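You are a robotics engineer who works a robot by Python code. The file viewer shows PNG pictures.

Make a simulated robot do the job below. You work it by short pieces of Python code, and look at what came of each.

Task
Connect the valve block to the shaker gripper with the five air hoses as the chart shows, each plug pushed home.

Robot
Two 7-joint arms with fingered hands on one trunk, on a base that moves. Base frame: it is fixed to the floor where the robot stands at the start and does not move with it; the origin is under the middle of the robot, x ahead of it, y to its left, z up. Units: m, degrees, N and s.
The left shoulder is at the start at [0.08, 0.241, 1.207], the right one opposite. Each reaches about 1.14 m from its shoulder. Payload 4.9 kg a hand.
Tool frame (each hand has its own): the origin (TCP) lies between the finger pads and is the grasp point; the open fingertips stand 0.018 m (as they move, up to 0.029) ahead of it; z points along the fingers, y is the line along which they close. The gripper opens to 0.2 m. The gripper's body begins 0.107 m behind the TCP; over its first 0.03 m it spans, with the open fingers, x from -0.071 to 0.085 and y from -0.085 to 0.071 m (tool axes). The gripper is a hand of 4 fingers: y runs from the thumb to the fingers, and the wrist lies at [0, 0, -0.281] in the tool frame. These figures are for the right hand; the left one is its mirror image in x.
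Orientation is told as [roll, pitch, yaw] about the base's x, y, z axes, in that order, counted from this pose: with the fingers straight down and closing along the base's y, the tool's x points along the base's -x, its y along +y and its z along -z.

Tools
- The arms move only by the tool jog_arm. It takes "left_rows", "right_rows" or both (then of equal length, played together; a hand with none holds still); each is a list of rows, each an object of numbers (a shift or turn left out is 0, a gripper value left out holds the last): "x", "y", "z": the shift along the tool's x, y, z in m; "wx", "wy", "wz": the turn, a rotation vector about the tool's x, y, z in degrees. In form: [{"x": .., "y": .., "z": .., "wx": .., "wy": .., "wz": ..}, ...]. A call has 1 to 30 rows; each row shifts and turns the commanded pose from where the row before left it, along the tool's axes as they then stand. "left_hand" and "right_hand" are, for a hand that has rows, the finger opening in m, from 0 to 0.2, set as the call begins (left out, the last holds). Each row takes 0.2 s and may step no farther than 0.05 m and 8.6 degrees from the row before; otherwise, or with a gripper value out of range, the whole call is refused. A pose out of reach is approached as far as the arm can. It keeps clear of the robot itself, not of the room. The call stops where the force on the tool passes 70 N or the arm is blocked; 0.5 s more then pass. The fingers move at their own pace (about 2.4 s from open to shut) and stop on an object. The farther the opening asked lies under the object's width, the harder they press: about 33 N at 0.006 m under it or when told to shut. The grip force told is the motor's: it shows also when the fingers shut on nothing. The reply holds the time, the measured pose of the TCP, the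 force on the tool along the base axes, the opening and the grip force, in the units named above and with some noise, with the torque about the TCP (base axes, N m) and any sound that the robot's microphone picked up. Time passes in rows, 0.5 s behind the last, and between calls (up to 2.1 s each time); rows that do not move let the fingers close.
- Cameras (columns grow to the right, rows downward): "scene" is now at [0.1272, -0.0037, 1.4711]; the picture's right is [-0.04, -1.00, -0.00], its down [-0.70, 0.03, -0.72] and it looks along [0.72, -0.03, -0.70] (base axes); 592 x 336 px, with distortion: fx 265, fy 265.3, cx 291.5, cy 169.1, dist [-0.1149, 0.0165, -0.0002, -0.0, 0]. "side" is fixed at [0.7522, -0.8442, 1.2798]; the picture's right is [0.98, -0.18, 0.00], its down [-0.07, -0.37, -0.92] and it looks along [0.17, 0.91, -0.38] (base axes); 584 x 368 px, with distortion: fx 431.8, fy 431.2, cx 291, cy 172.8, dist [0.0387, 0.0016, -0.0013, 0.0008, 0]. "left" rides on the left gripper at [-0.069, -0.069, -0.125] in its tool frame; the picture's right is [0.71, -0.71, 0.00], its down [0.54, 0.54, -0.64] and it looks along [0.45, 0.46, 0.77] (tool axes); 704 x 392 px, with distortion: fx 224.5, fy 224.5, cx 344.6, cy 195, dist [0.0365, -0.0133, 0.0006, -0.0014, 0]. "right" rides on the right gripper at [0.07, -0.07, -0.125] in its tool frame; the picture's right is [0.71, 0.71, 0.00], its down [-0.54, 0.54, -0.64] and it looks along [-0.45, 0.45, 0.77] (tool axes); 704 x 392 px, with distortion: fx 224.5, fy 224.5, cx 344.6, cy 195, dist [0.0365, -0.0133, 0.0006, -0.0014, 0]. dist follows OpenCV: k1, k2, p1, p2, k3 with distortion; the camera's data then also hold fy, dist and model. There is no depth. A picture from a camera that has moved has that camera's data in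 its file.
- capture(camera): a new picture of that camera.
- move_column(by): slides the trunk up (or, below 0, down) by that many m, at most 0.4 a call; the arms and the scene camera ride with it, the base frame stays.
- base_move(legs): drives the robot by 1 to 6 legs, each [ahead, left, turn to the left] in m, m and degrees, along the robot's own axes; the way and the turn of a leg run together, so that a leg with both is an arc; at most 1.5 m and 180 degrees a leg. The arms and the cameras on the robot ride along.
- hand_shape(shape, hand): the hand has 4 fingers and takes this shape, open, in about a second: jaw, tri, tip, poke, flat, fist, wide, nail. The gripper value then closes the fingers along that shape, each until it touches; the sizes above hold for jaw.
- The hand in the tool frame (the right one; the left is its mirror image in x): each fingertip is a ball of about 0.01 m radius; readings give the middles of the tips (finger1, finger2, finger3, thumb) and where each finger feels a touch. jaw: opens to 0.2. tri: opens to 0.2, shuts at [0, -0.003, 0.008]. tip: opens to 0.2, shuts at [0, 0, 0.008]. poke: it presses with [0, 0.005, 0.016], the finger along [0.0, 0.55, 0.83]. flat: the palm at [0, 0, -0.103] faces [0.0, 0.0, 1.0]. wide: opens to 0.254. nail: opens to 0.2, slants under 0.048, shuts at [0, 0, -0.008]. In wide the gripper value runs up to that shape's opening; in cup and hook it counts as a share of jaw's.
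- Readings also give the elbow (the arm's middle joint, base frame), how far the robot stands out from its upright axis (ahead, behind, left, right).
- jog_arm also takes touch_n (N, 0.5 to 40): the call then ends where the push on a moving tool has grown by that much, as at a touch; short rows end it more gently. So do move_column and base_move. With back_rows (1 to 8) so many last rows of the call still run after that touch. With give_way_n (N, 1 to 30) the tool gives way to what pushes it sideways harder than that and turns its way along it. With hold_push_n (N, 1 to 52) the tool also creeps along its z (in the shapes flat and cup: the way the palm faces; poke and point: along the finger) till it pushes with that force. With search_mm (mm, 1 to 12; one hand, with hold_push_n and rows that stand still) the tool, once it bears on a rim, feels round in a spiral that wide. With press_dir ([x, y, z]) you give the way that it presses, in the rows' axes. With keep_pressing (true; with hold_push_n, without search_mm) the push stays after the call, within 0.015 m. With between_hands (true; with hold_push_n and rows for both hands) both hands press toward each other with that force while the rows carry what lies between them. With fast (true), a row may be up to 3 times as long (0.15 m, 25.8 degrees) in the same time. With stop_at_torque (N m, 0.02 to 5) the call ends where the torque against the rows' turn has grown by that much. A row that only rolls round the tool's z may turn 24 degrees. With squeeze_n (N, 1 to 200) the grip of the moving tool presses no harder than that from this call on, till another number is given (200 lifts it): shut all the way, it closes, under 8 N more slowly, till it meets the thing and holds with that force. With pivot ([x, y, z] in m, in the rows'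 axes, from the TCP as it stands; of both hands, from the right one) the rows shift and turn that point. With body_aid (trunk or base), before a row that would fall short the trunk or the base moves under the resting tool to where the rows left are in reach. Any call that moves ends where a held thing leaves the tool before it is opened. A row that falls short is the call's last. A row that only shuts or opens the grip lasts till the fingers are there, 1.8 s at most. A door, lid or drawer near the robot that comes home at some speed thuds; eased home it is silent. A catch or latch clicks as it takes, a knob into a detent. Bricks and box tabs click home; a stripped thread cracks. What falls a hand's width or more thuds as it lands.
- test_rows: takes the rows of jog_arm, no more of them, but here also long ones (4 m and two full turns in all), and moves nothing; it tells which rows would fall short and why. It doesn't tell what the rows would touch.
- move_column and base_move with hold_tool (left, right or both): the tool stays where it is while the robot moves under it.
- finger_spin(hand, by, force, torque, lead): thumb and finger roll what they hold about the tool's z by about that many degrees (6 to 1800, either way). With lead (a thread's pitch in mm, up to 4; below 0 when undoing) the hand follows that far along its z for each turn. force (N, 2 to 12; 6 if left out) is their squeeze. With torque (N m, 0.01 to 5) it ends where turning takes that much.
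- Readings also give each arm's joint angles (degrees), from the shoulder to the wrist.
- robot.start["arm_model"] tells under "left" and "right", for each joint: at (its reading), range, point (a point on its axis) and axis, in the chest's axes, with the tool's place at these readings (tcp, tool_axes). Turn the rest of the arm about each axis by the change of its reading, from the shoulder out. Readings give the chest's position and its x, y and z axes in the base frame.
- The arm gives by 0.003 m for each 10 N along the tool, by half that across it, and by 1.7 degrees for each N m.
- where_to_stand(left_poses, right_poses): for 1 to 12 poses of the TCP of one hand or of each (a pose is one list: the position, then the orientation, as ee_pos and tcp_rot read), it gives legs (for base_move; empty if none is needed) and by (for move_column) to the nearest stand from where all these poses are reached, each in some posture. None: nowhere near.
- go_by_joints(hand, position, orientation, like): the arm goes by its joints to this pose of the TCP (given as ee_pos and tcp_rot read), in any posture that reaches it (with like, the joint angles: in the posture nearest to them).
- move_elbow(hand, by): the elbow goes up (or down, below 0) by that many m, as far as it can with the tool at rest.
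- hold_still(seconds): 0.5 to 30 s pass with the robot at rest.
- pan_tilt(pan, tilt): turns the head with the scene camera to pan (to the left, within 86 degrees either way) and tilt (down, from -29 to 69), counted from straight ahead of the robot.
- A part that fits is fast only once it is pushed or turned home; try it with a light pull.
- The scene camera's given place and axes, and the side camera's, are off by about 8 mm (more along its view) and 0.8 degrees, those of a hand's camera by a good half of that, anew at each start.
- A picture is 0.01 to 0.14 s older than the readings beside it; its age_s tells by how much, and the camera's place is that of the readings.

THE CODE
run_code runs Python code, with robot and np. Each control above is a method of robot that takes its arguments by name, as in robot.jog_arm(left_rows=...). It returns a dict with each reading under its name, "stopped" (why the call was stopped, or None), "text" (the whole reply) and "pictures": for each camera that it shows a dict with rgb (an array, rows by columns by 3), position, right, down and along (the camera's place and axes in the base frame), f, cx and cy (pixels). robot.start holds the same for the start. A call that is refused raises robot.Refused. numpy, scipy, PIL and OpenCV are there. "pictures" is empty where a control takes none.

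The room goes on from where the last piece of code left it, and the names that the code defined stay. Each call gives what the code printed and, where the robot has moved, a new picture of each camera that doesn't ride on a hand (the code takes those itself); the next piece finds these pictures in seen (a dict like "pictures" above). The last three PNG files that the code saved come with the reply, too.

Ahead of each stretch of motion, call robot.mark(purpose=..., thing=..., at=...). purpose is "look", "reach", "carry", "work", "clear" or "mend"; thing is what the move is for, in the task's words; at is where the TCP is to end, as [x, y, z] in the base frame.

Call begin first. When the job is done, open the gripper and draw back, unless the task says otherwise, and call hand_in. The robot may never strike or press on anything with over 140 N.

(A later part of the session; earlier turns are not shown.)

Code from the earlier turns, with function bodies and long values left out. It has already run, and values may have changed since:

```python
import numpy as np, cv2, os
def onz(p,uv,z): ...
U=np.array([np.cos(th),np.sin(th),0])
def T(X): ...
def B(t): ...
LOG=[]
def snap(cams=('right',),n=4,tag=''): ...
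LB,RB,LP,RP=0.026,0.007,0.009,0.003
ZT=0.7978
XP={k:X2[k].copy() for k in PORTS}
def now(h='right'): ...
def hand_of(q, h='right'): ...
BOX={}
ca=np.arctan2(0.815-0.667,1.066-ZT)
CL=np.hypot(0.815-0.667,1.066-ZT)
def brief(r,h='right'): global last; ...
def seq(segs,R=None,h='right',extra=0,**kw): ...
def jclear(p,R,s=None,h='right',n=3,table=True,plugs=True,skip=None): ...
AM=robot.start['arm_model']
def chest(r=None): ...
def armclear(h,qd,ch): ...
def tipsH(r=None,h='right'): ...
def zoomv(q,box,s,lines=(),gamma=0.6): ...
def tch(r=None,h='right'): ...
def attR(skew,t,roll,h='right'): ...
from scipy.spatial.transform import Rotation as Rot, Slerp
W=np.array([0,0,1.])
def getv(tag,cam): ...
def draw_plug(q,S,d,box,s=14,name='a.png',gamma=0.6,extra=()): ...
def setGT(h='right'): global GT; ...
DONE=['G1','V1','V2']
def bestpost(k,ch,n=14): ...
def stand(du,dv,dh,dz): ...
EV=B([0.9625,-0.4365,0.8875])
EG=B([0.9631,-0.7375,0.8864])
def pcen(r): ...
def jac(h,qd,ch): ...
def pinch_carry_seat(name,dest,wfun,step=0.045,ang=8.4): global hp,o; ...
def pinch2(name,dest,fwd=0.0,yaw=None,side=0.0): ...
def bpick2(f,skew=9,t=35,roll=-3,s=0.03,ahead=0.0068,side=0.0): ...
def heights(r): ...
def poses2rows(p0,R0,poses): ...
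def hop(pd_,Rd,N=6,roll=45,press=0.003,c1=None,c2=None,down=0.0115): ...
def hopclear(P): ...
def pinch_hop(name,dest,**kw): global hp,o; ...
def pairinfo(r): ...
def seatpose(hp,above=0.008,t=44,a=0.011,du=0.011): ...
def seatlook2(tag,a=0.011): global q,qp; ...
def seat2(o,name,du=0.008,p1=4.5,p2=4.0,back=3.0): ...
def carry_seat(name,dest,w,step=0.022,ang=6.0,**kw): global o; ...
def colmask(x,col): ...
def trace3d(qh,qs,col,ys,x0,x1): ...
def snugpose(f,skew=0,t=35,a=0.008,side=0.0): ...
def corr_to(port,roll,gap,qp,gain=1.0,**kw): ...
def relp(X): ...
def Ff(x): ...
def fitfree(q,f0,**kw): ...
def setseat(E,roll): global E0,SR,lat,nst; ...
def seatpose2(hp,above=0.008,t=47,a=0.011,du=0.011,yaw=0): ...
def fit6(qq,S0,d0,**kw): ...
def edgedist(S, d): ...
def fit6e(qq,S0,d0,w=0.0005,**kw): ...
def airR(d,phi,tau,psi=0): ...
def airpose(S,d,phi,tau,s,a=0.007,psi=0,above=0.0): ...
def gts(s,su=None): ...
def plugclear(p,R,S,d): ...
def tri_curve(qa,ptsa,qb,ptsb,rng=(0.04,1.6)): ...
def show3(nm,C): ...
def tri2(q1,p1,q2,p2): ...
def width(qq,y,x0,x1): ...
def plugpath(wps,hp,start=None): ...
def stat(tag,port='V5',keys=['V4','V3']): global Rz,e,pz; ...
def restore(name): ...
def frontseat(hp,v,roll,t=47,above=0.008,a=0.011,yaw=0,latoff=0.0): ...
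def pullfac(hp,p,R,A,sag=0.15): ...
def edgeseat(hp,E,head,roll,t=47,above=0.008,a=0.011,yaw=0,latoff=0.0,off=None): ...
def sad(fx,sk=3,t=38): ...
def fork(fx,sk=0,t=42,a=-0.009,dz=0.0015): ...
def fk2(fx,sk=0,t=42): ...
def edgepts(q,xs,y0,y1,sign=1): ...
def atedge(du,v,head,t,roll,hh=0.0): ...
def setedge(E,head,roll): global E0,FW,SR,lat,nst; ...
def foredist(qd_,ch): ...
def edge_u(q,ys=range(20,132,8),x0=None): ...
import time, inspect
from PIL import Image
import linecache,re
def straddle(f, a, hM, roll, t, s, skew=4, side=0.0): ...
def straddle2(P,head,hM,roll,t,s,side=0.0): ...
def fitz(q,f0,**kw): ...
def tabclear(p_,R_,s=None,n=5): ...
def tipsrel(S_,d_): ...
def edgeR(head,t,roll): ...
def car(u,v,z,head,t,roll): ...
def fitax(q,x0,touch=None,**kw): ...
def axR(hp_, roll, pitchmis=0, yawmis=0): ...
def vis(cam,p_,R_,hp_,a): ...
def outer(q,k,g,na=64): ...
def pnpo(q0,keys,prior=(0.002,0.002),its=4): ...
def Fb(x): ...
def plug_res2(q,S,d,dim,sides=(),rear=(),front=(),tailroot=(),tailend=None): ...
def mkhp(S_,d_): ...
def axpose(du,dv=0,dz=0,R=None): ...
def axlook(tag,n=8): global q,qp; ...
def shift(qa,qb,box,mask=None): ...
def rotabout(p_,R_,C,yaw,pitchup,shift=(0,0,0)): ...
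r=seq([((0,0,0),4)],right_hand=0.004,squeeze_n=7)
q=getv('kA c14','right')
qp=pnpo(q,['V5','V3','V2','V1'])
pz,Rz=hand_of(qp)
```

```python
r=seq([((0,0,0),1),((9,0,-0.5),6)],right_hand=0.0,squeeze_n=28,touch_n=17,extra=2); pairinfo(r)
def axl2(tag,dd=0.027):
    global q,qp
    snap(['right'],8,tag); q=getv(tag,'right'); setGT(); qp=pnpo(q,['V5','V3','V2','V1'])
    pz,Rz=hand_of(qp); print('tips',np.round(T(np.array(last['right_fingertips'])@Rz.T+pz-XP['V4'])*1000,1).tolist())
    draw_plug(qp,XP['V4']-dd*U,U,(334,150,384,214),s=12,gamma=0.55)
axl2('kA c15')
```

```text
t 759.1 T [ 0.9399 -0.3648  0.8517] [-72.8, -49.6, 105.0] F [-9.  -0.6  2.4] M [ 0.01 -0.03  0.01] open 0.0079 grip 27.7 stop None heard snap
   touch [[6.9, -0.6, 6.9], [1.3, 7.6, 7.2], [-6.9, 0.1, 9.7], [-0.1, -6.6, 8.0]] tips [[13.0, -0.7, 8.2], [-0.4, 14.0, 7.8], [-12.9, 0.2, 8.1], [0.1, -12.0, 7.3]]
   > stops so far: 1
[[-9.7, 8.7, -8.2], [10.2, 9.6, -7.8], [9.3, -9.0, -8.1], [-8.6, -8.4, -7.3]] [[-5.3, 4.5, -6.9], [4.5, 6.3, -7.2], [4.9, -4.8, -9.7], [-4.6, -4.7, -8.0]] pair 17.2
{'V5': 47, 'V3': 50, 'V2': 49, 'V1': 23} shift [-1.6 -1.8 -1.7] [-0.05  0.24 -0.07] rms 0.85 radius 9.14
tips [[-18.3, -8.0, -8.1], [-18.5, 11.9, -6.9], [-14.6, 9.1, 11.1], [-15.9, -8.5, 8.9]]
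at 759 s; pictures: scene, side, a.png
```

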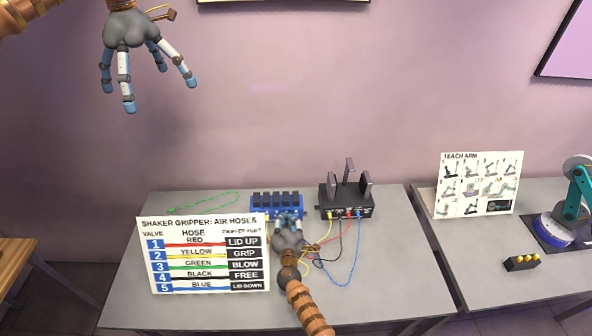

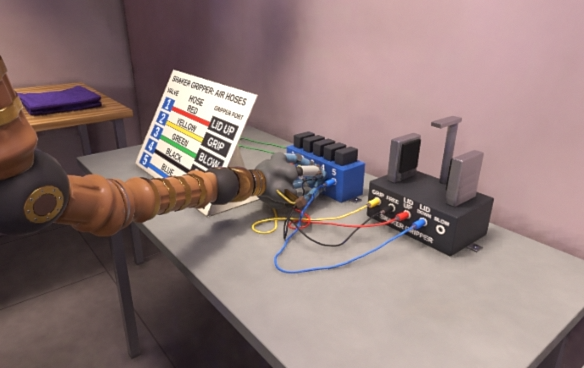

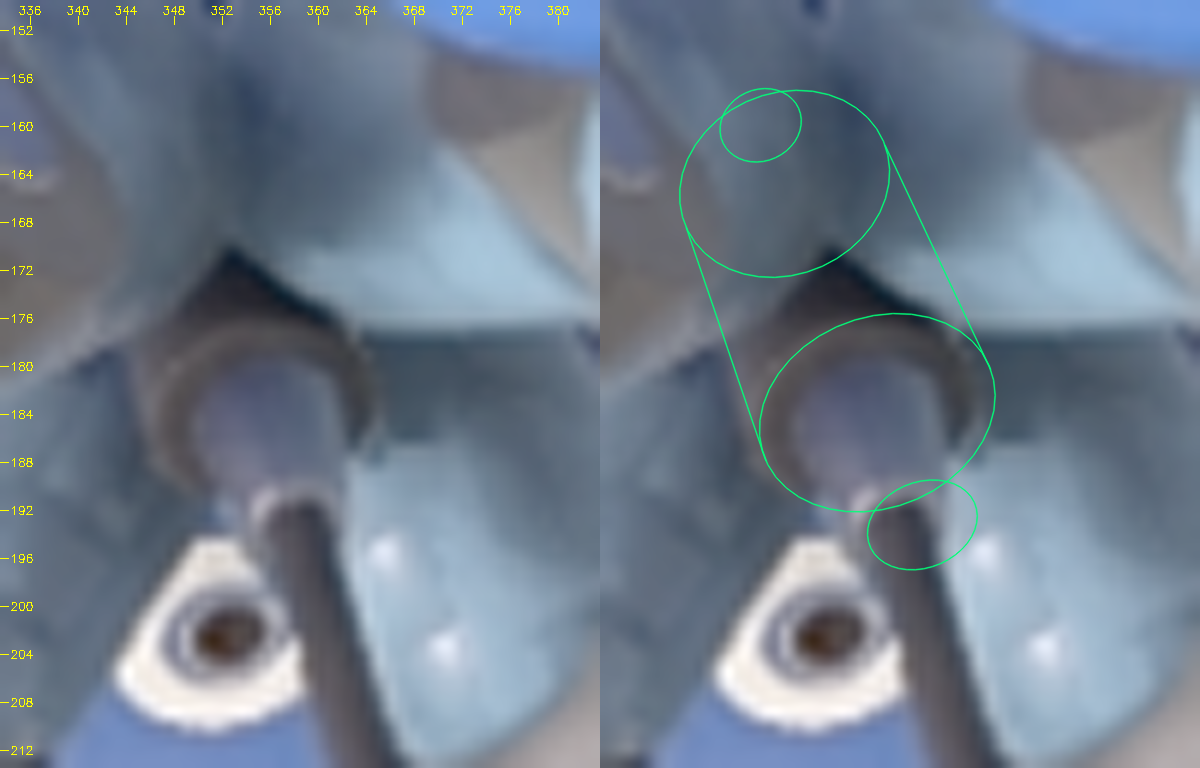

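```python
r=seq([((-4.6,0,0.6),3)],extra=2); pairinfo(r)
axl2('kA c16')
```

```text
t 760.2 T [ 0.9395 -0.3649  0.8517] [-72.5, -49.6, 105.0] F [2.2 0.1 1.1] M [ 0.   -0.04  0.01] open 0.0079 grip 27.8 stop None heard None
   touch [[7.2, 0.0, 7.5], [1.0, 7.4, 7.0], [-6.7, 0.4, 8.6], [0.1, -6.7, 7.6]] tips [[11.9, -1.1, 7.4], [-0.4, 14.0, 7.8], [-12.9, 0.2, 8.1], [0.1, -12.0, 7.3]]
   > stops so far: 1
[[-9.2, 7.6, -7.4], [10.2, 9.6, -7.8], [9.3, -9.0, -8.1], [-8.6, -8.4, -7.3]] [[-5.1, 5.1, -7.5], [4.5, 5.9, -7.0], [5.0, -4.5, -8.6], [-4.8, -4.7, -7.6]] pair 16.1
{'V5': 47, 'V3': 47, 'V2': 49, 'V1': 21} shift [-1.4 -1.7 -1.8] [-0.05  0.22 -0.07] rms 0.78 radius 9.16
tips [[-19.1, -7.5, -6.8], [-18.7, 12.0, -6.9], [-14.8, 9.2, 11.1], [-16.1, -8.5, 8.9]]
at 760 s; pictures: scene, side, a.png
```

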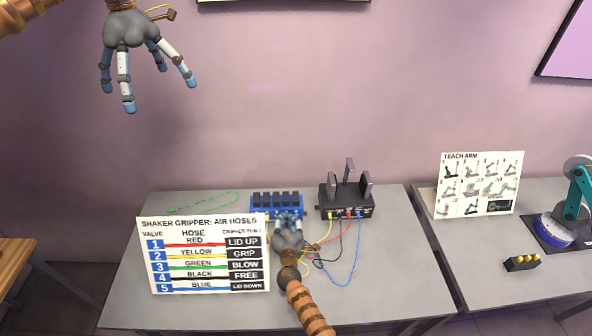

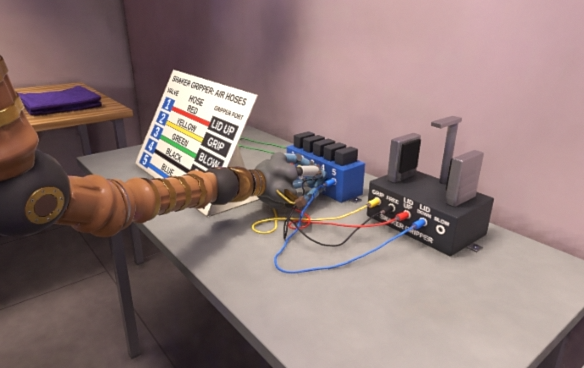

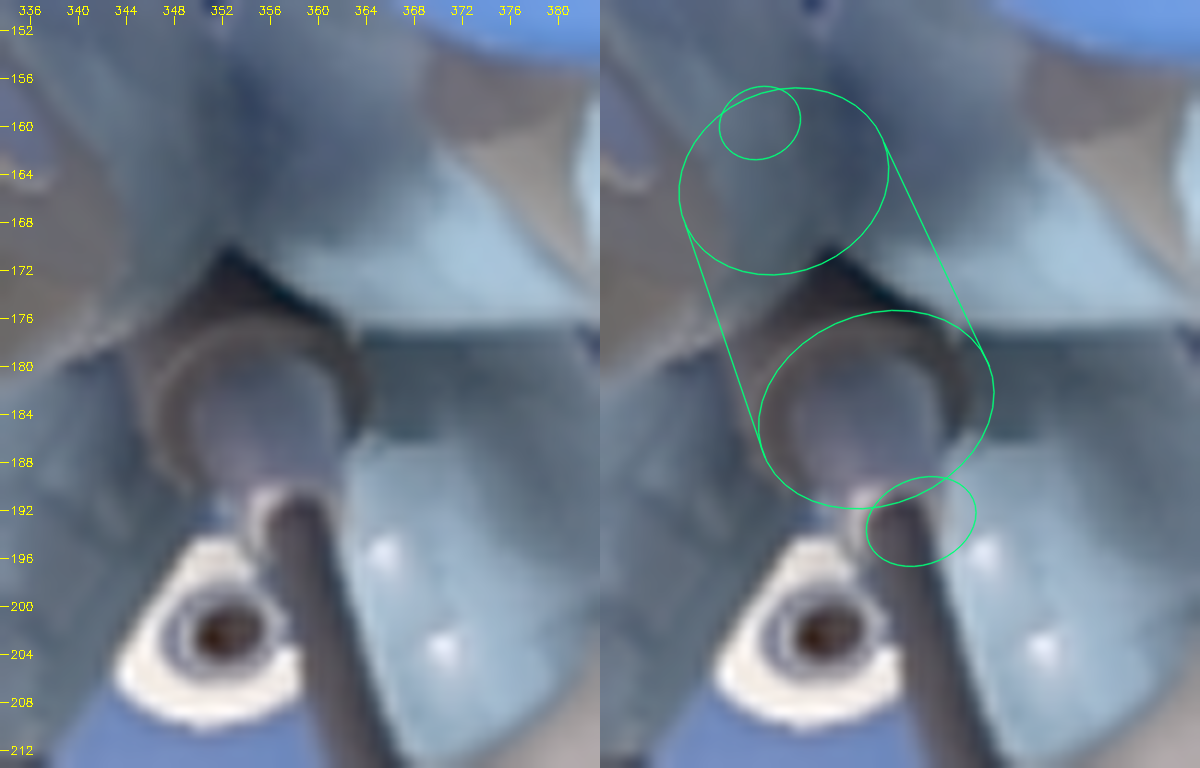

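```python
r=seq([((-1.4,0,0),2)],extra=2); Fu=T(r['right_mean force'])[0] if 'right_mean force' in r else T(r['right_force'])[0]; print(Fu)
if Fu>3.5:
    DONE.append('V4')
    p1,R1=now('right')
    robot.mark(purpose='clear',thing='black hose plug in V4',at=(p1+B([-0.065,-0.005,0.022])).tolist())
    r=seq([((0,0,1),1),((-18,0,4),2),((-22,-2,7),2,(0,3,0)),((-25,-3,10),2,(0,6,2))],right_hand=0.028,touch_n=10); pairinfo(r)
    o=snap(['right','scene','side'],3,'kA c17'); q=getv('kA c17','right'); setGT()
    Image.fromarray(np.hstack([zoomv(o['scene'],(240,170,400,300),5,gamma=0.8),zoomv(o['side'],(230,140,390,270),5,gamma=0.8)])).save('b.png')
    Image.fromarray(cv2.resize(q['rgb'],None,fx=2,fy=2,interpolation=cv2.INTER_CUBIC)).save('c.png')
```

```text
t 761.1 T [ 0.9394 -0.3649  0.8517] [-72.5, -49.6, 105.0] F [5.7 0.7 1.4] M [-0.01 -0.04  0.06] open 0.0079 grip 27.7 stop None heard None
   touch [[6.7, 0.2, 9.0], [0.8, 8.7, 6.5], [-7.6, 0.1, 9.2], [0.7, -6.5, 8.7]] tips [[11.9, -1.1, 7.4], [-0.4, 14.0, 7.8], [-12.9, 0.2, 8.1], [0.1, -12.0, 7.3]]
   > stops so far: 1
5.659925753761675
t 764.7 T [ 0.8722 -0.3721  0.8767] [-59.3, -46.7, 96.8] F [ 0.5 -0.1  0.1] M [-0.02 -0.06  0.01] open 0.0282 grip 0.0 stop None heard None
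   touch [] tips [[23.9, 0.7, 7.7], [-0.1, 24.2, 8.1], [-24.4, 0.2, 8.1], [-0.2, -24.2, 8.2]]
   > stops so far: 1
[[-16.4, 17.4, -7.7], [17.2, 17.0, -8.1], [17.4, -17.1, -8.1], [-17.0, -17.3, -8.2]] [] pair 34.7
at 765 s; pictures: scene, side, b.png, c.png
```

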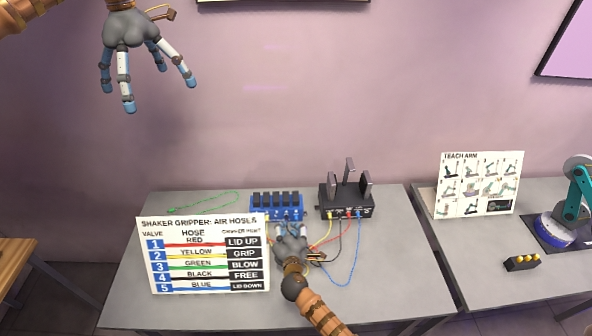

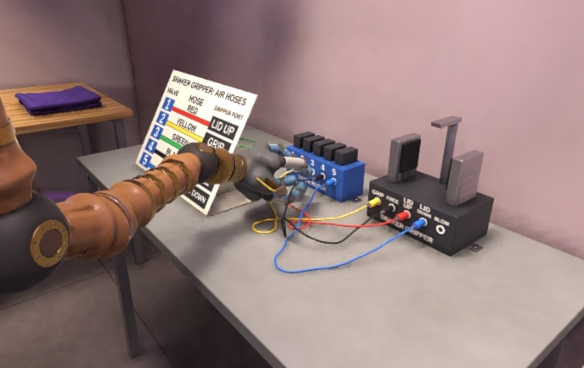

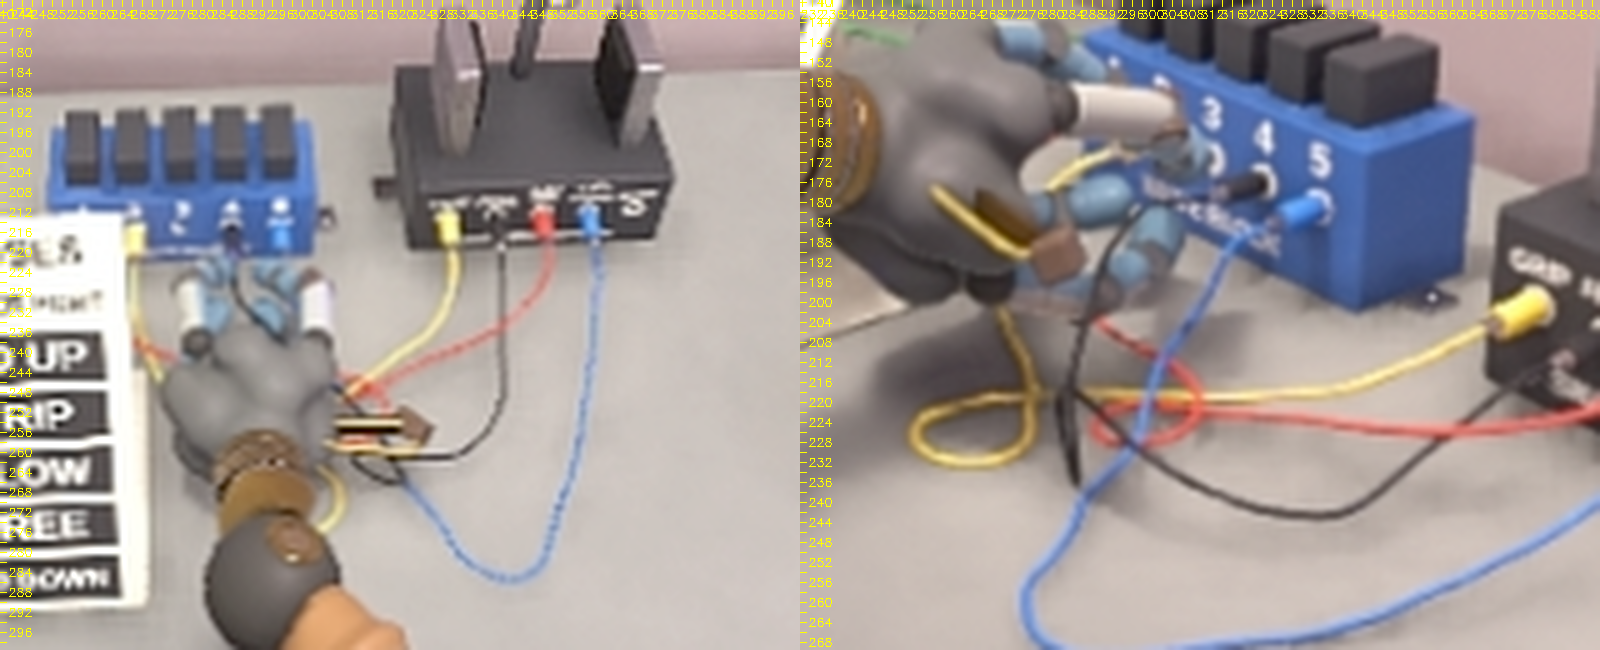

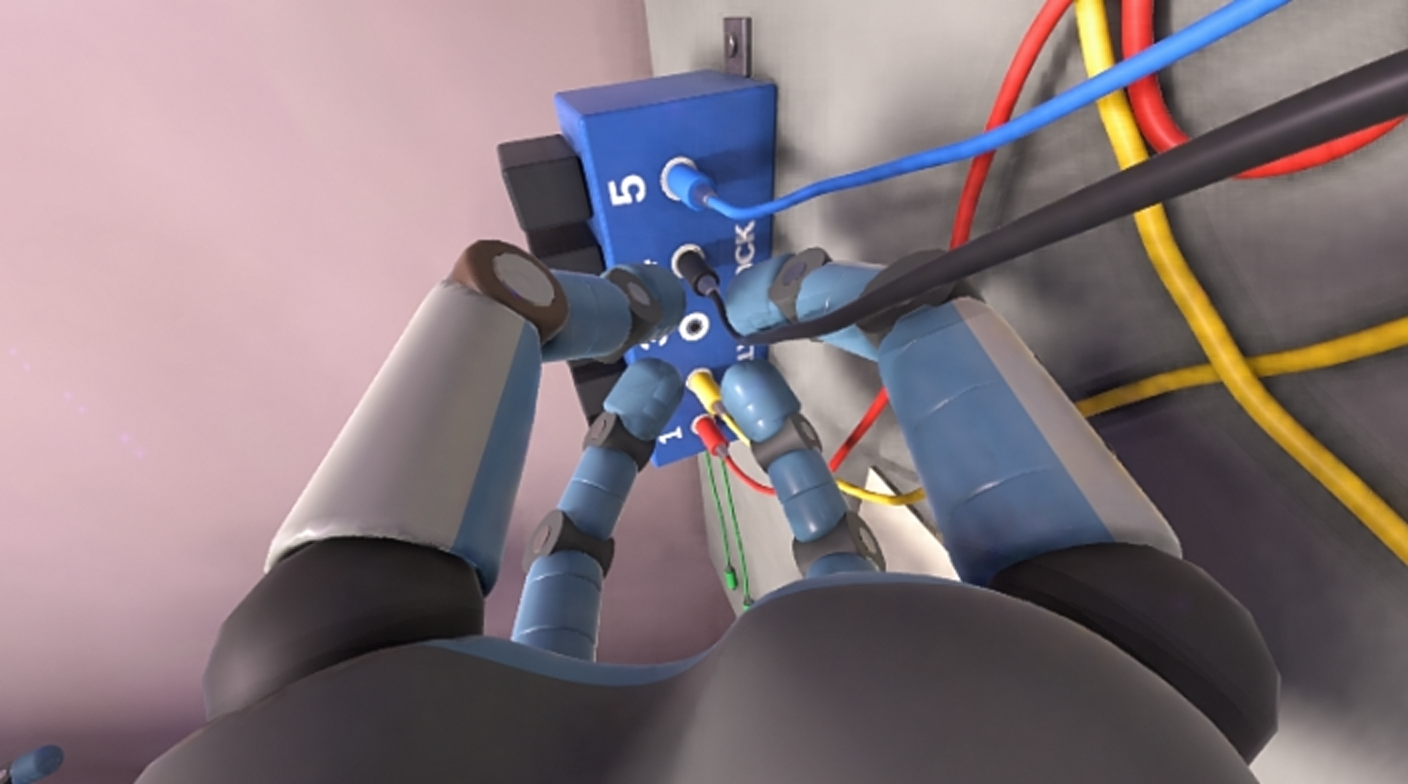

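```python
ks=sorted([k for k in linecache.cache if re.fullmatch(r'code\d+',k)],key=lambda s:int(s[4:]))
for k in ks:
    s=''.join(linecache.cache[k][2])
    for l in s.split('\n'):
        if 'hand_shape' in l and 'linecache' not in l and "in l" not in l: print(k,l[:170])
prev=None
for r_ in LOG:
    if r_.get('right_shape')!=prev: print(r_['time_s'],r_.get('right_shape')); prev=r_.get('right_shape')
print(BOX); print(EV,T(EV),EG,T(EG)); print('chart',np.degrees(ca),CL)
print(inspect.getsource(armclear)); 
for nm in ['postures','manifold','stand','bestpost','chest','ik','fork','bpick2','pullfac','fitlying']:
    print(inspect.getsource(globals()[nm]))
print(last['text'])
```

```text
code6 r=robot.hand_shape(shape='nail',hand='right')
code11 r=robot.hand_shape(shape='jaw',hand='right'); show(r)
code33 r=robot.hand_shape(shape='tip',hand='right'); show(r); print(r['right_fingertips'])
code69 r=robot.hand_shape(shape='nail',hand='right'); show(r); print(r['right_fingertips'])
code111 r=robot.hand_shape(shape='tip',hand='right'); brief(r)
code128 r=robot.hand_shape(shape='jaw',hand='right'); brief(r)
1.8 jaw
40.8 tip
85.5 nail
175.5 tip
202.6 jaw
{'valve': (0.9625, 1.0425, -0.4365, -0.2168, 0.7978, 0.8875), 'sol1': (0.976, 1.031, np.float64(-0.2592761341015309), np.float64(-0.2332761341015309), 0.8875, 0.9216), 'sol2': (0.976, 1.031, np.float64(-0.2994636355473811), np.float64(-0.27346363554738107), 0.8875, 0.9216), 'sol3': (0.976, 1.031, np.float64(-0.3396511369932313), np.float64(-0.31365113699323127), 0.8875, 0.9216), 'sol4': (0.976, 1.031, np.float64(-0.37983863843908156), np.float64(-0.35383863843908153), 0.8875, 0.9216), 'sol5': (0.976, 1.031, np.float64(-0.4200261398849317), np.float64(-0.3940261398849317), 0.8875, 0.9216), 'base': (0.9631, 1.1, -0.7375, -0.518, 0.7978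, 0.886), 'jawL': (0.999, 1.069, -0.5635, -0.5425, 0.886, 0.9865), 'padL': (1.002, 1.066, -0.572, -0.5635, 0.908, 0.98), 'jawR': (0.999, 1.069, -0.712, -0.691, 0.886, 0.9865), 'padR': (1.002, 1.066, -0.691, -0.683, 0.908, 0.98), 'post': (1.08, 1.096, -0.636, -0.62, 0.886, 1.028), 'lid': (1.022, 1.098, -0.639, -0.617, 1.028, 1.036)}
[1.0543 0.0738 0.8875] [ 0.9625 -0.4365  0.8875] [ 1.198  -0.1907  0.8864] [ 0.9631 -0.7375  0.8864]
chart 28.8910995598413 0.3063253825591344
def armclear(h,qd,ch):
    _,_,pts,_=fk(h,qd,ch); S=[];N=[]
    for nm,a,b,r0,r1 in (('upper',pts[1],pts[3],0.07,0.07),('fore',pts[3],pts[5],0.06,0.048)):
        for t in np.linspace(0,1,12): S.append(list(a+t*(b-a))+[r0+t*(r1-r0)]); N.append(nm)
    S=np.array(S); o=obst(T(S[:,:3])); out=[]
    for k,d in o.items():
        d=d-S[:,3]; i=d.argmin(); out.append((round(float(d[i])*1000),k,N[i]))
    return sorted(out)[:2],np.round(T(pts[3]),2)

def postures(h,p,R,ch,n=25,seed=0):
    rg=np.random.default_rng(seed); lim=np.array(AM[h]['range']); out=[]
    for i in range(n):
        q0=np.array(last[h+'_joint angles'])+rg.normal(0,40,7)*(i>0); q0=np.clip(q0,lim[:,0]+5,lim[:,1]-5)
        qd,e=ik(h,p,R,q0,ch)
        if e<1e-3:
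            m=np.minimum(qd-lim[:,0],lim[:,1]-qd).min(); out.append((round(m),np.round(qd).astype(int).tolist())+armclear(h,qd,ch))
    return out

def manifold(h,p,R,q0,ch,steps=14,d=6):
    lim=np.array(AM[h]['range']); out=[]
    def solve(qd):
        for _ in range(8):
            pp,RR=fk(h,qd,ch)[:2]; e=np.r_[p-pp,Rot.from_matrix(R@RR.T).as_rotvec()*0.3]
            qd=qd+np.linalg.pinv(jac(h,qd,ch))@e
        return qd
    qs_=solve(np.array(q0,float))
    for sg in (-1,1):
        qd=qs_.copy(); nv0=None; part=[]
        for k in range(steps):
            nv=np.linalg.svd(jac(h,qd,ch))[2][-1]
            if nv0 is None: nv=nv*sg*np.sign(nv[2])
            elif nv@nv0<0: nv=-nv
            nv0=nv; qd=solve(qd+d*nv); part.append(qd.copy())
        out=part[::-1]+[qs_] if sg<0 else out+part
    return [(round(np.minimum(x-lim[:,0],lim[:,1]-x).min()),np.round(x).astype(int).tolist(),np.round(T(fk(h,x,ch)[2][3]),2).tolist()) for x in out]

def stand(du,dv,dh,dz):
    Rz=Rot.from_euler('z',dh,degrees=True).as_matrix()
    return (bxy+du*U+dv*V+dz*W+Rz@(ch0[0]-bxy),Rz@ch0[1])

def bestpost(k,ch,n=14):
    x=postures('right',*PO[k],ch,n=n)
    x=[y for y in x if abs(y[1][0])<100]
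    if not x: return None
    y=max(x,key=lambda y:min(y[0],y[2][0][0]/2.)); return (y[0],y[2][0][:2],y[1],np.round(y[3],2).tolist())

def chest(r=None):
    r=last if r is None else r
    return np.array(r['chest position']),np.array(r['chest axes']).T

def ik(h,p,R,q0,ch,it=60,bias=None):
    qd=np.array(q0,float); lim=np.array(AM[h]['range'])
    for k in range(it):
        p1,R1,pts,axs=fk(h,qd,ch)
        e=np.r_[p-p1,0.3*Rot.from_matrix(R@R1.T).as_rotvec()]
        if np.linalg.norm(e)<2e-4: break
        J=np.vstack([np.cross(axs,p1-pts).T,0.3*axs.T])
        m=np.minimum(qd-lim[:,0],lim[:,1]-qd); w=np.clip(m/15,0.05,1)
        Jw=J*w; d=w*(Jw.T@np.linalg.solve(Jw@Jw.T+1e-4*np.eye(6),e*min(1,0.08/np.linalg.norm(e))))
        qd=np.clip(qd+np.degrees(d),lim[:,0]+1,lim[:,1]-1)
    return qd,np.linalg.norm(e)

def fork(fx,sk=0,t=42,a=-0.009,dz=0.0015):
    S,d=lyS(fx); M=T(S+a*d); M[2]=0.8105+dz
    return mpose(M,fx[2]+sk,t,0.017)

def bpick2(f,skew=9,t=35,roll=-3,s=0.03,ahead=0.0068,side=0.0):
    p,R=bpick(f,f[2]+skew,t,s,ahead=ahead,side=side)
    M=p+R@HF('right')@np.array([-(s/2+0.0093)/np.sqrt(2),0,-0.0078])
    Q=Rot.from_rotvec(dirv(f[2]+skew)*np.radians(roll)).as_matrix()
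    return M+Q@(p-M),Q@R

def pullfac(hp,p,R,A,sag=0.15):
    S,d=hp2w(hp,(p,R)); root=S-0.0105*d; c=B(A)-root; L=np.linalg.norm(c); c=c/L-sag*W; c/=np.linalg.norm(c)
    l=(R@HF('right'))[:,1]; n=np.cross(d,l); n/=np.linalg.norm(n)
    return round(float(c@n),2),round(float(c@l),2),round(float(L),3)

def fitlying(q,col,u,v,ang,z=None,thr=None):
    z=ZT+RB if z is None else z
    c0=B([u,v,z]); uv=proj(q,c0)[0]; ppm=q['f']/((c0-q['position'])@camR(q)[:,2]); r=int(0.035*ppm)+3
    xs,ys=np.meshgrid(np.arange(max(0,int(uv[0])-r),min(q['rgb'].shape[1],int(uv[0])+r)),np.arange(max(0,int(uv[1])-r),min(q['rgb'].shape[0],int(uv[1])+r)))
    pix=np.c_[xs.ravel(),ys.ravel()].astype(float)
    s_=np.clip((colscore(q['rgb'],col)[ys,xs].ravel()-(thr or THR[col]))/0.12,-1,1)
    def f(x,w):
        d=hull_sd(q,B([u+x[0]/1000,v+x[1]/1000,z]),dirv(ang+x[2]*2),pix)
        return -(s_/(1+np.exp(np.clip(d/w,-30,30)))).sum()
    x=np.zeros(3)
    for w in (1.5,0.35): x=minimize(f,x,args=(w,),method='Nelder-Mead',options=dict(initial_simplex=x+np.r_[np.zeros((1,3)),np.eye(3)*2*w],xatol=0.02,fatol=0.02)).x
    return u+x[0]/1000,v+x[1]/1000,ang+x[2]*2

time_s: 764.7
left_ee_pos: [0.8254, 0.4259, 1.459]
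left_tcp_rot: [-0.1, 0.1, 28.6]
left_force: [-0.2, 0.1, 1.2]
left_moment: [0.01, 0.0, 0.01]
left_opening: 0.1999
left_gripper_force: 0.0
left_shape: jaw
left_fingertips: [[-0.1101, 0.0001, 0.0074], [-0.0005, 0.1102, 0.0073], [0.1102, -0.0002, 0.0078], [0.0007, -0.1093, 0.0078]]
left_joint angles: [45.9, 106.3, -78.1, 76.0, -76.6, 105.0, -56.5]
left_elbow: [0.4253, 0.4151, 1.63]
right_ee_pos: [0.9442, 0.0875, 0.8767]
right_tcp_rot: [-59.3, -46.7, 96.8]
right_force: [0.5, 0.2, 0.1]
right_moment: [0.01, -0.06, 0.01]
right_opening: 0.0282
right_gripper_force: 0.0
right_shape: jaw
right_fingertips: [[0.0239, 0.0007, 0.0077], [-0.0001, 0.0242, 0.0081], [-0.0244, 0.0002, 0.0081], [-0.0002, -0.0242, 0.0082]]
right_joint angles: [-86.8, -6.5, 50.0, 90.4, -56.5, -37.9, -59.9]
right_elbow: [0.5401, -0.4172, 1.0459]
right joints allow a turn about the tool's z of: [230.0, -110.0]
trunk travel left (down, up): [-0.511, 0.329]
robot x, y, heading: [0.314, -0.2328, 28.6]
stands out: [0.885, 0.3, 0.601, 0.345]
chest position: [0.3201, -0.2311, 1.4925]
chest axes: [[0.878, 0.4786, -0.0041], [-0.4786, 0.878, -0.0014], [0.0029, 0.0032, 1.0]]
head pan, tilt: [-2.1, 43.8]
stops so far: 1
at 765 s; pictures: none, as the robot has not moved
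```

```python
for t0,t1 in [(285,301),(322,333),(362,372),(484,495),(505,520),(612,630)]:
    print('---')
    for r_ in LOG:
        if t0<=r_['time_s']<=t1:
            tp_=tipsH(r_); print(r_['time_s'],r_['right_opening'],r_['right_gripper_force'],'pair %.1f'%np.linalg.norm(tp_[0]-tp_[3]),'LL',tp_[0],'LR',tp_[3],'UL',tp_[1],'UR',tp_[2],tch(r_))
o=snap(['left','scene'],8,'g0'); ql=o['left']
Image.fromarray(zoomv(ql,(200,0,400,200),5,gamma=0.9)).save('a.png')
for nm,px in [('wood corner',(232,196)),('wood',(420,305)),('wood2',(198,236)),('table back-left',(222,69)),('table front-left',(358,182)),('gA',(281.5,65)),('gB',(302.5,74.5))]:
    print(nm,np.round(T(onz(ql,px,ZT)),3),np.round(T(onz(ql,px,0.74)),3))
```

```text
9.0 LL [-4.4 16.7 -5.1] LR [-10.7 -11.5  -7.3] UL [ 6.9  6.1 -4.2] UR [ 3.8 -8.3 -3.7] [[-5.3, 9.5, -7.1], None, None, [-8.6, -5.2, -7.1]]
300.0 0.0155 12.5 pair 29.0 LL [-4.4 16.7 -5.1] LR [-10.7 -11.5  -7.3] UL [ 6.9  6.1 -4.2] UR [ 3.8 -8.3 -3.7] [[-4.5, 10.3, -7.4], None, None, [-8.6, -5.8, -7.3]]
301.0 0.0155 15.1 pair 28.4 LL [-3.8 16.  -6. ] LR [-10.7 -11.5  -7.3] UL [ 6.5  6.1 -4.5] UR [ 4.  -9.  -3.2] [[-4.2, 10.1, -6.0], None, None, [-7.4, -5.0, -6.7]]
---
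322.9 0.0207 14.4 pair 25.6 LL [-6.4 14.7 -4.5] LR [-10.6 -10.5  -5.7] UL [ 7.3  7.  -2.4] UR [ 4.2 -7.3 -2.1] [[-5.7, 9.2, -5.9], None, None, [-10.3, -3.7, -7.6]]
324.4 0.0207 3.0 pair 26.9 LL [-9.9 14.4 -6.4] LR [-13.3 -12.3  -6.3] UL [11.2 11.1 -5.8] UR [ 10.9 -11.6  -5.6] [[-10.3, 7.5, -10.3], None, [7.3, -5.6, -10.3], [-16.6, -8.6, -14.6]]
325.2 0.0192 11.9 pair 24.7 LL [-4.7 12.1 -4.2] LR [-11.3 -11.6  -6. ] UL [11.1  9.3 -4.5] UR [  9.8 -11.2  -6.6] [[-3.2, 7.6, -4.8], [7.5, 5.5, -9.1], [8.1, -6.7, -11.7], [-9.3, -6.6, -6.0]]
327.1 0.0189 8.8 pair 28.0 LL [-5.1 14.7 -4.6] LR [-11.7 -12.4  -7.5] UL [ 9.6  9.8 -4.6] UR [  8.6 -10.2  -4.9] [[-2.3, 9.0, -5.4], None, [4.0, -4.2, -7.8], [-9.5, -6.9, -5.4]]
330.2 0.0189 8.4 pair 25.5 LL [-4.9 12.  -4.9] LR [-11.7 -12.4  -7.5] UL [ 9.8  7.6 -4.3] UR [ 8.1 -9.2 -4.9] [[-2.5, 8.6, -5.0], None, [3.9, -3.9, -5.6], [-9.2, -6.1, -5.1]]
331.2 0.0187 8.0 pair 25.5 LL [-4.9 12.  -4.9] LR [-11.7 -12.4  -7.5] UL [ 9.8  7.6 -4.3] UR [ 8.1 -9.3 -4.7] [[-2.1, 7.1, -4.8], None, [3.5, -3.8, -5.7], [-8.2, -7.2, -5.1]]
332.8 0.0191 11.9 pair 26.2 LL [-5.2 13.9 -4.8] LR [-11.  -11.5  -7.6] UL [ 9.5  7.1 -4.2] UR [ 7.4 -7.6 -4.2] [[-2.3, 7.6, -5.8], None, [5.2, -2.9, -5.8], [-8.0, -7.8, -4.8]]
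---
362.9 0.0206 9.7 pair 28.0 LL [-8.1 16.2 -6.1] LR [-12.3 -11.5  -6.1] UL [ 6.2  7.9 -2.5] UR [ 5.9 -8.  -2.4] [[-7.8, 9.3, -6.8], None, None, [-11.1, -5.0, -7.0]]
364.2 0.0196 10.2 pair 27.4 LL [-7.  15.6 -5.2] LR [-12.2 -11.2  -7. ] UL [ 8.6  8.1 -4.1] UR [ 7.4 -9.1 -4.2] [[-10.3, 8.4, -6.4], None, None, [-10.3, -5.1, -6.9]]
365.3 0.0209 3.9 pair 28.9 LL [-7.4 15.  -6.8] LR [-13.4 -13.3  -6.8] UL [ 9.3  9.9 -5. ] UR [  9.8 -10.2  -4.7] [[-10.0, 8.3, -7.6], None, None, [-11.7, -5.7, -7.3]]
366.2 0.0196 2.9 pair 28.2 LL [-8.4 14.1 -6.1] LR [-13.8 -13.5  -8.5] UL [11.1 10.8 -6.1] UR [ 10.3 -10.3  -5.8] [[-9.8, 7.1, -7.0], None, None, [-11.9, -7.1, -8.0]]
367.1 0.0198 18.2 pair 27.2 LL [-5.5 13.6 -4.8] LR [-12.3 -12.7  -6.5] UL [ 6.   5.6 -1.6] UR [ 7.6 -9.1 -3.6] [[-3.8, 8.3, -4.9], None, [6.9, -3.7, -10.5], [-9.9, -5.4, -6.7]]
369.6 0.0192 13.1 pair 28.5 LL [-6.9 14.4 -4.4] LR [-12.9 -13.3  -7.3] UL [ 5.9  5.3 -2.5] UR [ 4.5 -9.3 -3.6] [[-6.2, 9.0, -4.9], None, None, [-10.7, -5.9, -7.4]]
371.5 0.0191 16.0 pair 28.5 LL [-6.9 14.4 -4.4] LR [-12.9 -13.3  -7.3] UL [ 5.1  6.2 -1.6] UR [ 4.7 -8.3 -3.3] [[-6.4, 7.4, -5.1], None, None, [-10.5, -5.6, -6.7]]
---
484.1 0.0159 5.2 pair 26.7 LL [-9.1 15.7 -7. ] LR [-10.7 -11.   -7.2] UL [ 9.1  9.6 -5.8] UR [ 7.9 -8.6 -5.3] [[-10.9, 9.3, -9.3], None, None, [-10.3, -4.0, -8.5]]
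485.2 0.0152 2.7 pair 25.9 LL [-7.7 16.2 -6.4] LR [-9.  -9.7 -6.9] UL [ 9.1  9.6 -5.8] UR [ 7.9 -8.6 -5.3] [[-8.1, 10.0, -8.7], None, None, [-10.6, -4.0, -7.7]]
486.5 0.0152 2.5 pair 27.5 LL [-6.4 16.9 -6.6] LR [-10.5 -10.3  -7.6] UL [11.3  8.9 -6.1] UR [ 7.9 -8.6 -5.3] [[-6.4, 10.8, -6.8], [5.3, 5.3, -10.3], None, [-10.7, -2.9, -8.7]]
487.4 0.0152 2.4 pair 29.4 LL [-5.4 18.6 -6.5] LR [-10.5 -10.3  -7.6] UL [11.6  9.5 -5.9] UR [ 7.9 -8.6 -5.3] [[-7.4, 11.5, -7.3], [5.7, 5.9, -11.0], None, [-11.5, -5.4, -11.6]]
488.3 0.0154 18.2 pair 27.2 LL [-4.5 17.  -5.5] LR [-9.7 -9.7 -6.8] UL [10.3  8.5 -5.9] UR [ 6.1 -7.8 -4.7] [[-4.9, 10.5, -5.5], [5.7, 6.9, -13.7], [3.8, -4.2, -12.5], [-8.8, -4.0, -6.9]]
491.5 0.0142 12.6 pair 27.9 LL [-5.9 16.3 -6.4] LR [-11.2 -11.   -8.2] UL [ 6.9  6.5 -4.5] UR [ 3.  -6.3 -3.1] [[-6.1, 9.6, -6.3], None, None, [-8.7, -5.0, -7.0]]
492.8 0.0148 12.6 pair 26.5 LL [-6.6 15.9 -6.4] LR [-10.3 -10.3  -6.8] UL [ 6.2  6.  -3.4] UR [ 3.  -6.3 -3.1] [[-5.9, 10.7, -6.6], None, None, [-8.3, -5.0, -6.6]]
494.4 0.0155 15.1 pair 26.5 LL [-6.6 15.9 -6.4] LR [-10.3 -10.3  -6.8] UL [ 6.2  6.  -3.4] UR [ 2.7 -5.9 -3. ] [[-7.4, 10.0, -7.3], None, None, [-8.3, -5.4, -6.5]]
---
505.5 0.0227 0.2 pair 28.1 LL [-14.8  13.9  -8.6] LR [-15.2 -14.2  -8.3] UL [14.6 14.6 -8.5] UR [ 15.5 -14.6  -7.9] []
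506.4 0.0227 0.1 pair 28.1 LL [-14.8  13.9  -8.6] LR [-15.2 -14.2  -8.3] UL [14.6 14.6 -8.5] UR [ 15.5 -14.6  -7.9] []
507.9 0.0252 0.1 pair 29.1 LL [-11.8  16.5  -6.5] LR [-12.9 -12.6  -5.8] UL [14.6 14.6 -8.5] UR [ 15.5 -14.6  -7.9] [[-16.3, 11.9, -12.3], None, None, [-16.4, -7.1, -15.0]]
509.5 0.021 4.9 pair 27.0 LL [-9.3 15.4 -7. ] LR [-11.3 -11.5  -5.8] UL [ 8.3  9.3 -5.1] UR [ 8.6 -9.3 -5.1] [[-11.3, 8.8, -9.0], None, None, [-14.6, -5.7, -11.4]]
511.7 0.0195 2.7 pair 26.2 LL [-11.6  13.4  -7. ] LR [-13.5 -12.7  -8. ] UL [10.6 10.7 -5.6] UR [ 11.5 -10.9  -5.7] [[-13.3, 6.1, -9.4], None, None, [-14.7, -5.8, -10.4]]
517.2 0.0195 3.0 pair 26.2 LL [-11.6  13.4  -7. ] LR [-13.5 -12.7  -8. ] UL [10.6 10.7 -5.6] UR [ 11.5 -10.9  -5.7] [[-13.3, 6.5, -9.9], None, None, [-13.6, -6.1, -9.9]]
518.7 0.0193 4.5 pair 26.3 LL [-9.5 13.4 -6.5] LR [-12.8 -12.7  -7.8] UL [10.6 10.7 -5.6] UR [ 11.5 -10.9  -5.7] [[-13.1, 6.7, -8.9], None, None, [-13.2, -4.7, -8.7]]
519.9 0.0199 2.9 pair 26.5 LL [-8.1 14.4 -5.8] LR [-12.7 -11.7  -6.4] UL [ 9.8 10.1 -4.8] UR [ 10.4 -10.4  -5.2] [[-10.4, 8.7, -7.9], None, None, [-11.9, -5.4, -7.7]]
---
612.6 0.0199 2.8 pair 29.0 LL [-4.4 15.  -4.5] LR [-12.4 -12.7  -7.2] UL [11.  10.6 -5.9] UR [ 9.1 -9.8 -6.7] [[-4.0, 11.5, -6.7], None, None, [-15.6, -7.9, -15.6]]
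613.8 0.0195 3.3 pair 29.7 LL [-3.8 15.7 -5.6] LR [-12.4 -12.7  -7.2] UL [11.  10.6 -5.9] UR [ 9.1 -9.8 -6.7] [[-4.0, 10.9, -7.3], None, None, [-15.8, -7.8, -16.4]]
614.8 0.0186 17.9 pair 26.9 LL [-2.1 14.8 -4.2] LR [-10.7 -10.6  -6.4] UL [ 9.3  6.7 -3.8] UR [ 4.  -7.  -3.2] [[-1.9, 10.3, -4.2], None, None, [-8.4, -5.7, -6.4]]
616.1 0.0177 12.5 pair 28.0 LL [-2.9 15.1 -5.8] LR [-11.3 -11.6  -7.1] UL [ 9.3  6.7 -3.8] UR [ 3.7 -7.6 -2.3] [[-3.4, 10.0, -5.8], None, None, [-8.9, -6.5, -6.1]]
618.0 0.0176 12.3 pair 27.6 LL [-2.9 14.4 -5.2] LR [-11.8 -11.7  -6.5] UL [ 8.6  5.7 -4.3] UR [ 3.7 -7.6 -2.3] [[-3.5, 9.6, -6.2], None, None, [-8.2, -5.8, -6.2]]
619.4 0.018 12.4 pair 28.8 LL [-2.5 15.5 -5.2] LR [-11.8 -11.7  -6.5] UL [10.   5.7 -5.3] UR [ 3.7 -7.6 -2.3] [[-2.4, 9.6, -5.4], None, None, [-8.3, -5.8, -6.1]]
621.2 0.0176 11.6 pair 28.3 LL [-3.7 15.3 -4.9] LR [-11.5 -11.8  -6.9] UL [ 8.8  5.7 -3.9] UR [ 3.7 -7.6 -2.3] [[-3.3, 8.8, -5.8], None, None, [-9.2, -5.9, -6.1]]
622.5 0.0179 26.0 pair 27.7 LL [-3.1 14.8 -5.7] LR [-11.5 -11.6  -6.2] UL [ 7.6  5.2 -2.6] UR [ 1.  -6.8 -1.6] [[-1.9, 9.3, -5.9], None, None, [-8.5, -5.2, -6.3]]
623.5 0.0179 26.4 pair 27.7 LL [-3.1 14.8 -5.7] LR [-11.5 -11.6  -6.2] UL [ 5.7  4.9 -2.8] UR [ 1.  -6.8 -1.6] [None, None, None, [-8.6, -6.1, -6.1]]
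625.0 0.0176 25.9 pair 27.7 LL [-3.1 14.8 -5.7] LR [-11.5 -11.6  -6.2] UL [ 5.7  4.9 -2.8] UR [ 1.  -6.8 -1.6] [None, None, None, [-8.3, -6.6, -5.9]]
626.3 0.0169 2.1 pair 29.2 LL [-7.3 16.2 -7.2] LR [-12.3 -12.6  -7.1] UL [ 6.9  6.7 -4. ] UR [  5.6 -10.4  -4.2] [[-7.7, 9.3, -7.9], [5.9, 2.1, -10.2], [10.1, -6.6, -8.0], [-11.5, -4.7, -7.8]]
627.9 0.0171 1.3 pair 30.0 LL [-8.  15.6 -6.5] LR [-13.3 -13.9  -7.7] UL [11.2 10.7 -7.3] UR [ 10.9 -10.5  -7. ] [[-11.7, 8.3, -9.4], None, None, [-13.9, -5.5, -9.1]]
629.2 0.0168 1.0 pair 30.0 LL [-8.  15.6 -6.5] LR [-13.3 -13.9  -7.7] UL [11.4 11.1 -6.8] UR [ 10.9 -10.5  -7. ] [[-11.6, 8.3, -8.7], [13.5, 5.4, -17.1], None, [-13.9, -5.1, -9.7]]
wood corner [0.886 0.745 0.798] [0.878 0.806 0.74 ]
wood [-0.656  0.743  0.798] [-0.777  0.804  0.74 ]
wood2 [0.876 1.128 0.798] [0.867 1.217 0.74 ]
table back-left [1.153 0.288 0.798] [1.164 0.316 0.74 ]
table front-left [0.541 0.285 0.798] [0.507 0.312 0.74 ]
gA [1.033 0.149 0.798] [1.035 0.167 0.74 ]
gB [0.972 0.124 0.798] [0.97 0.14 0.74]
at 765 s; pictures: a.png
```

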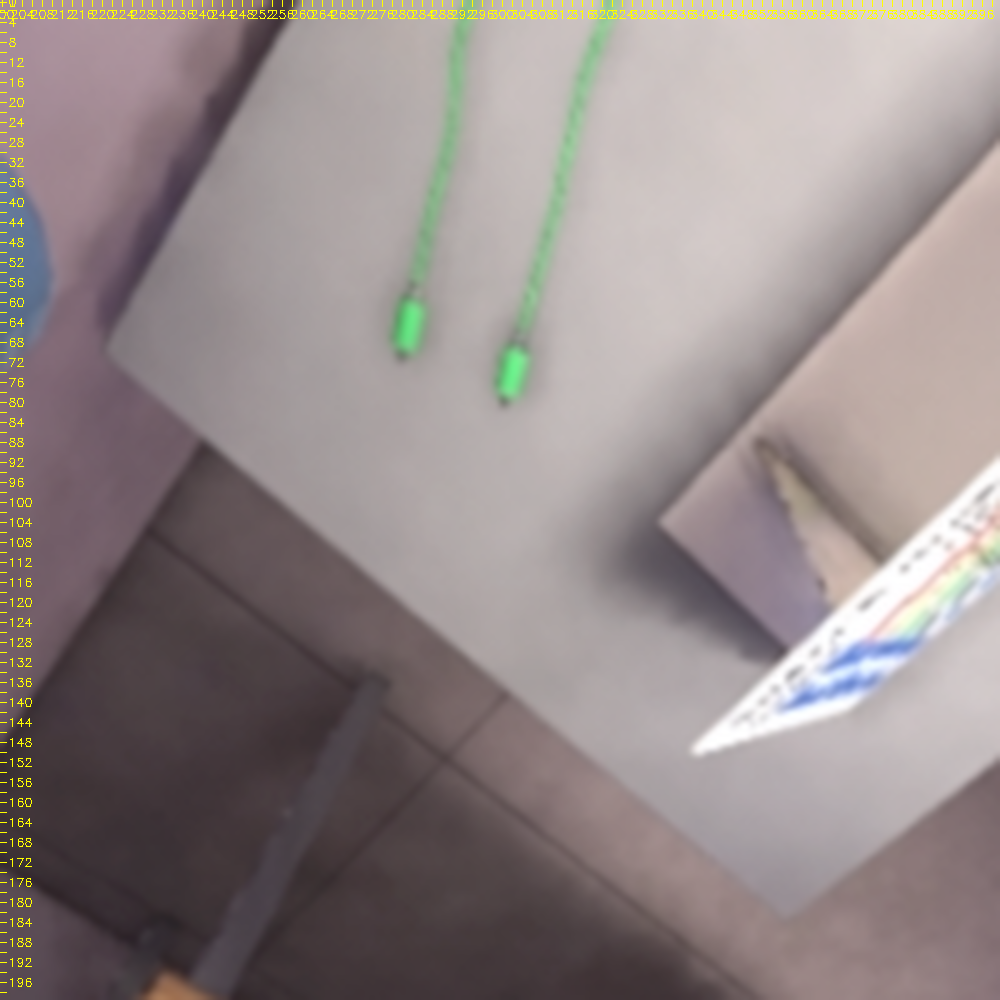

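```python
ch0=chest(last); bxy=np.r_[last['robot x, y, heading'][:2],0.0]; print(T(bxy),T(ch0[0]),np.degrees(np.arctan2(U[1],U[0])))
VE=0.300
def RH(head,t,roll): return Rot.from_rotvec(W*np.radians(head)).as_matrix()@attR(0,t,roll)
PO={'fork0':fork((0.975,0.13,108),4,40,a=-0.010),
    'fork1':fork((0.84,VE-0.002,135),0,40,a=-0.010),
    'grip':straddle2(B([0.845,VE-0.002,ZT+RB]),142,0.003,20,45,0.025),
    'up':(B([0.80,0.22,1.20]),RH(90,45,0))}
for k,(p_,R_) in PO.items(): print(k,np.round(T(p_),3),'wrist',np.round(T(p_-0.281*R_[:,2]),3),jclear(p_,R_,0.02,n=3,table=False))
print(np.array(AM['right']['range']).tolist())
import itertools
t0=time.time(); res=[]
for du,dv,dh,dz in itertools.product((0.04,),(0.25,0.40),(15,35,55),(-0.15,-0.05)):
    ch=stand(du,dv,dh,dz); out=[bestpost(k,ch,n=8) for k in ('fork0','grip')]
    print((du,dv,dh,dz),out)
print(time.time()-t0)
```

```text
[ 0.1655 -0.3541  0.    ] [ 0.1717 -0.3555  1.4925] 28.4
fork0 [0.98  0.112 0.826] wrist [ 1.048 -0.055  1.041] [(62.0, 'wall', 'wristball'), (89.6, 'foot', 'UL2'), (100.3, 'gusset0.0', 'UL1')]
fork1 [0.853 0.285 0.826] wrist [0.981 0.157 1.041] [(70.5, 'foot', 'LL0'), (109.0, 'chart', 'palm'), (126.3, 'gusset0.0', 'palm')]
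grip [0.845 0.306 0.823] wrist [1.043 0.238 1.009] [(66.6, 'wall', 'wristball'), (96.5, 'foot', 'LL0'), (158.9, 'chart', 'palm')]
up [0.8  0.22 1.2 ] wrist [0.8   0.021 1.399] [(120.3, 'chart', 'LR1'), (207.6, 'gusset0.0', 'cam'), (296.3, 'wall', 'palm')]
[[-107.0, 107.0], [-66.0, 124.0], [-147.0, 147.0], [2.0, 147.0], [-164.0, 164.0], [-115.0, 115.0], [-172.0, 172.0]]
(0.04, 0.25, 15, -0.15) [(3, (-3, 'chart'), [-33, 68, 96, 53, -42, -95, -169], [0.66, -0.04, 1.17]), None]
(0.04, 0.25, 15, -0.05) [(12, (13, 'chart'), [-21, 55, 69, 32, -17, -85, -160], [0.67, -0.12, 1.2]), None]
(0.04, 0.25, 35, -0.15) [(10, (-49, 'chart'), [15, 30, 5, 75, -141, 105, 50], [0.65, -0.17, 0.98]), None]
(0.04, 0.25, 35, -0.05) [(10, (-29, 'chart'), [-15, 43, 70, 62, -5, -102, -162], [0.64, -0.04, 1.13]), None]
(0.04, 0.25, 55, -0.15) [(2, (5, 'chart'), [-90, -64, 79, 87, 101, -59, -114], [0.8, -0.37, 1.14]), (1, (-59, 'chart'), [30, 39, -21, 57, -121, 114, 55], [0.73, -0.03, 1.02])]
(0.04, 0.25, 55, -0.05) [(1, (69, 'wall'), [-96, -65, 67, 76, 114, -48, -127], [0.82, -0.34, 1.24]), (9, (-22, 'chart'), [21, 42, -2, 36, -139, 106, 38], [0.72, 0.01, 1.14])]
(0.04, 0.4, 15, -0.15) [(2, (-43, 'chart'), [-26, 54, 75, 64, -20, -112, -170], [0.65, 0.05, 1.09]), None]
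(0.04, 0.4, 15, -0.05) [(3, (-13, 'chart'), [-19, 48, 66, 49, -11, -101, -169], [0.65, -0.01, 1.16]), None]
(0.04, 0.4, 35, -0.15) [(1, (-47, 'chart'), [31, 26, -1, 81, 43, -114, -137], [0.64, -0.09, 0.96]), (1, (-49, 'chart'), [24, 41, -36, 58, -112, 114, 53], [0.72, -0.02, 1.03])]
(0.04, 0.4, 35, -0.05) [(10, (-46, 'chart'), [26, 25, 8, 69, -144, 105, 32], [0.63, -0.07, 1.05]), (2, (15, 'chart'), [-14, 53, 78, 38, -35, -111, -170], [0.68, 0.14, 1.18])]
(0.04, 0.4, 55, -0.15) [(1, (-6, 'chart'), [-75, -65, 77, 89, 105, -66, -125], [0.74, -0.31, 1.15]), (1, (-53, 'chart'), [65, 36, -56, 76, -103, 114, 59], [0.73, -0.04, 1.0])]
(0.04, 0.4, 55, -0.05) [(4, (44, 'chart'), [-79, -62, 69, 78, 109, -59, -136], [0.75, -0.28, 1.22]), (1, (-47, 'chart'), [51, 30, -35, 62, -122, 114, 44], [0.7, 0.02, 1.07])]
6.729711532592773
at 765 s; pictures: none, as the robot has not moved
```

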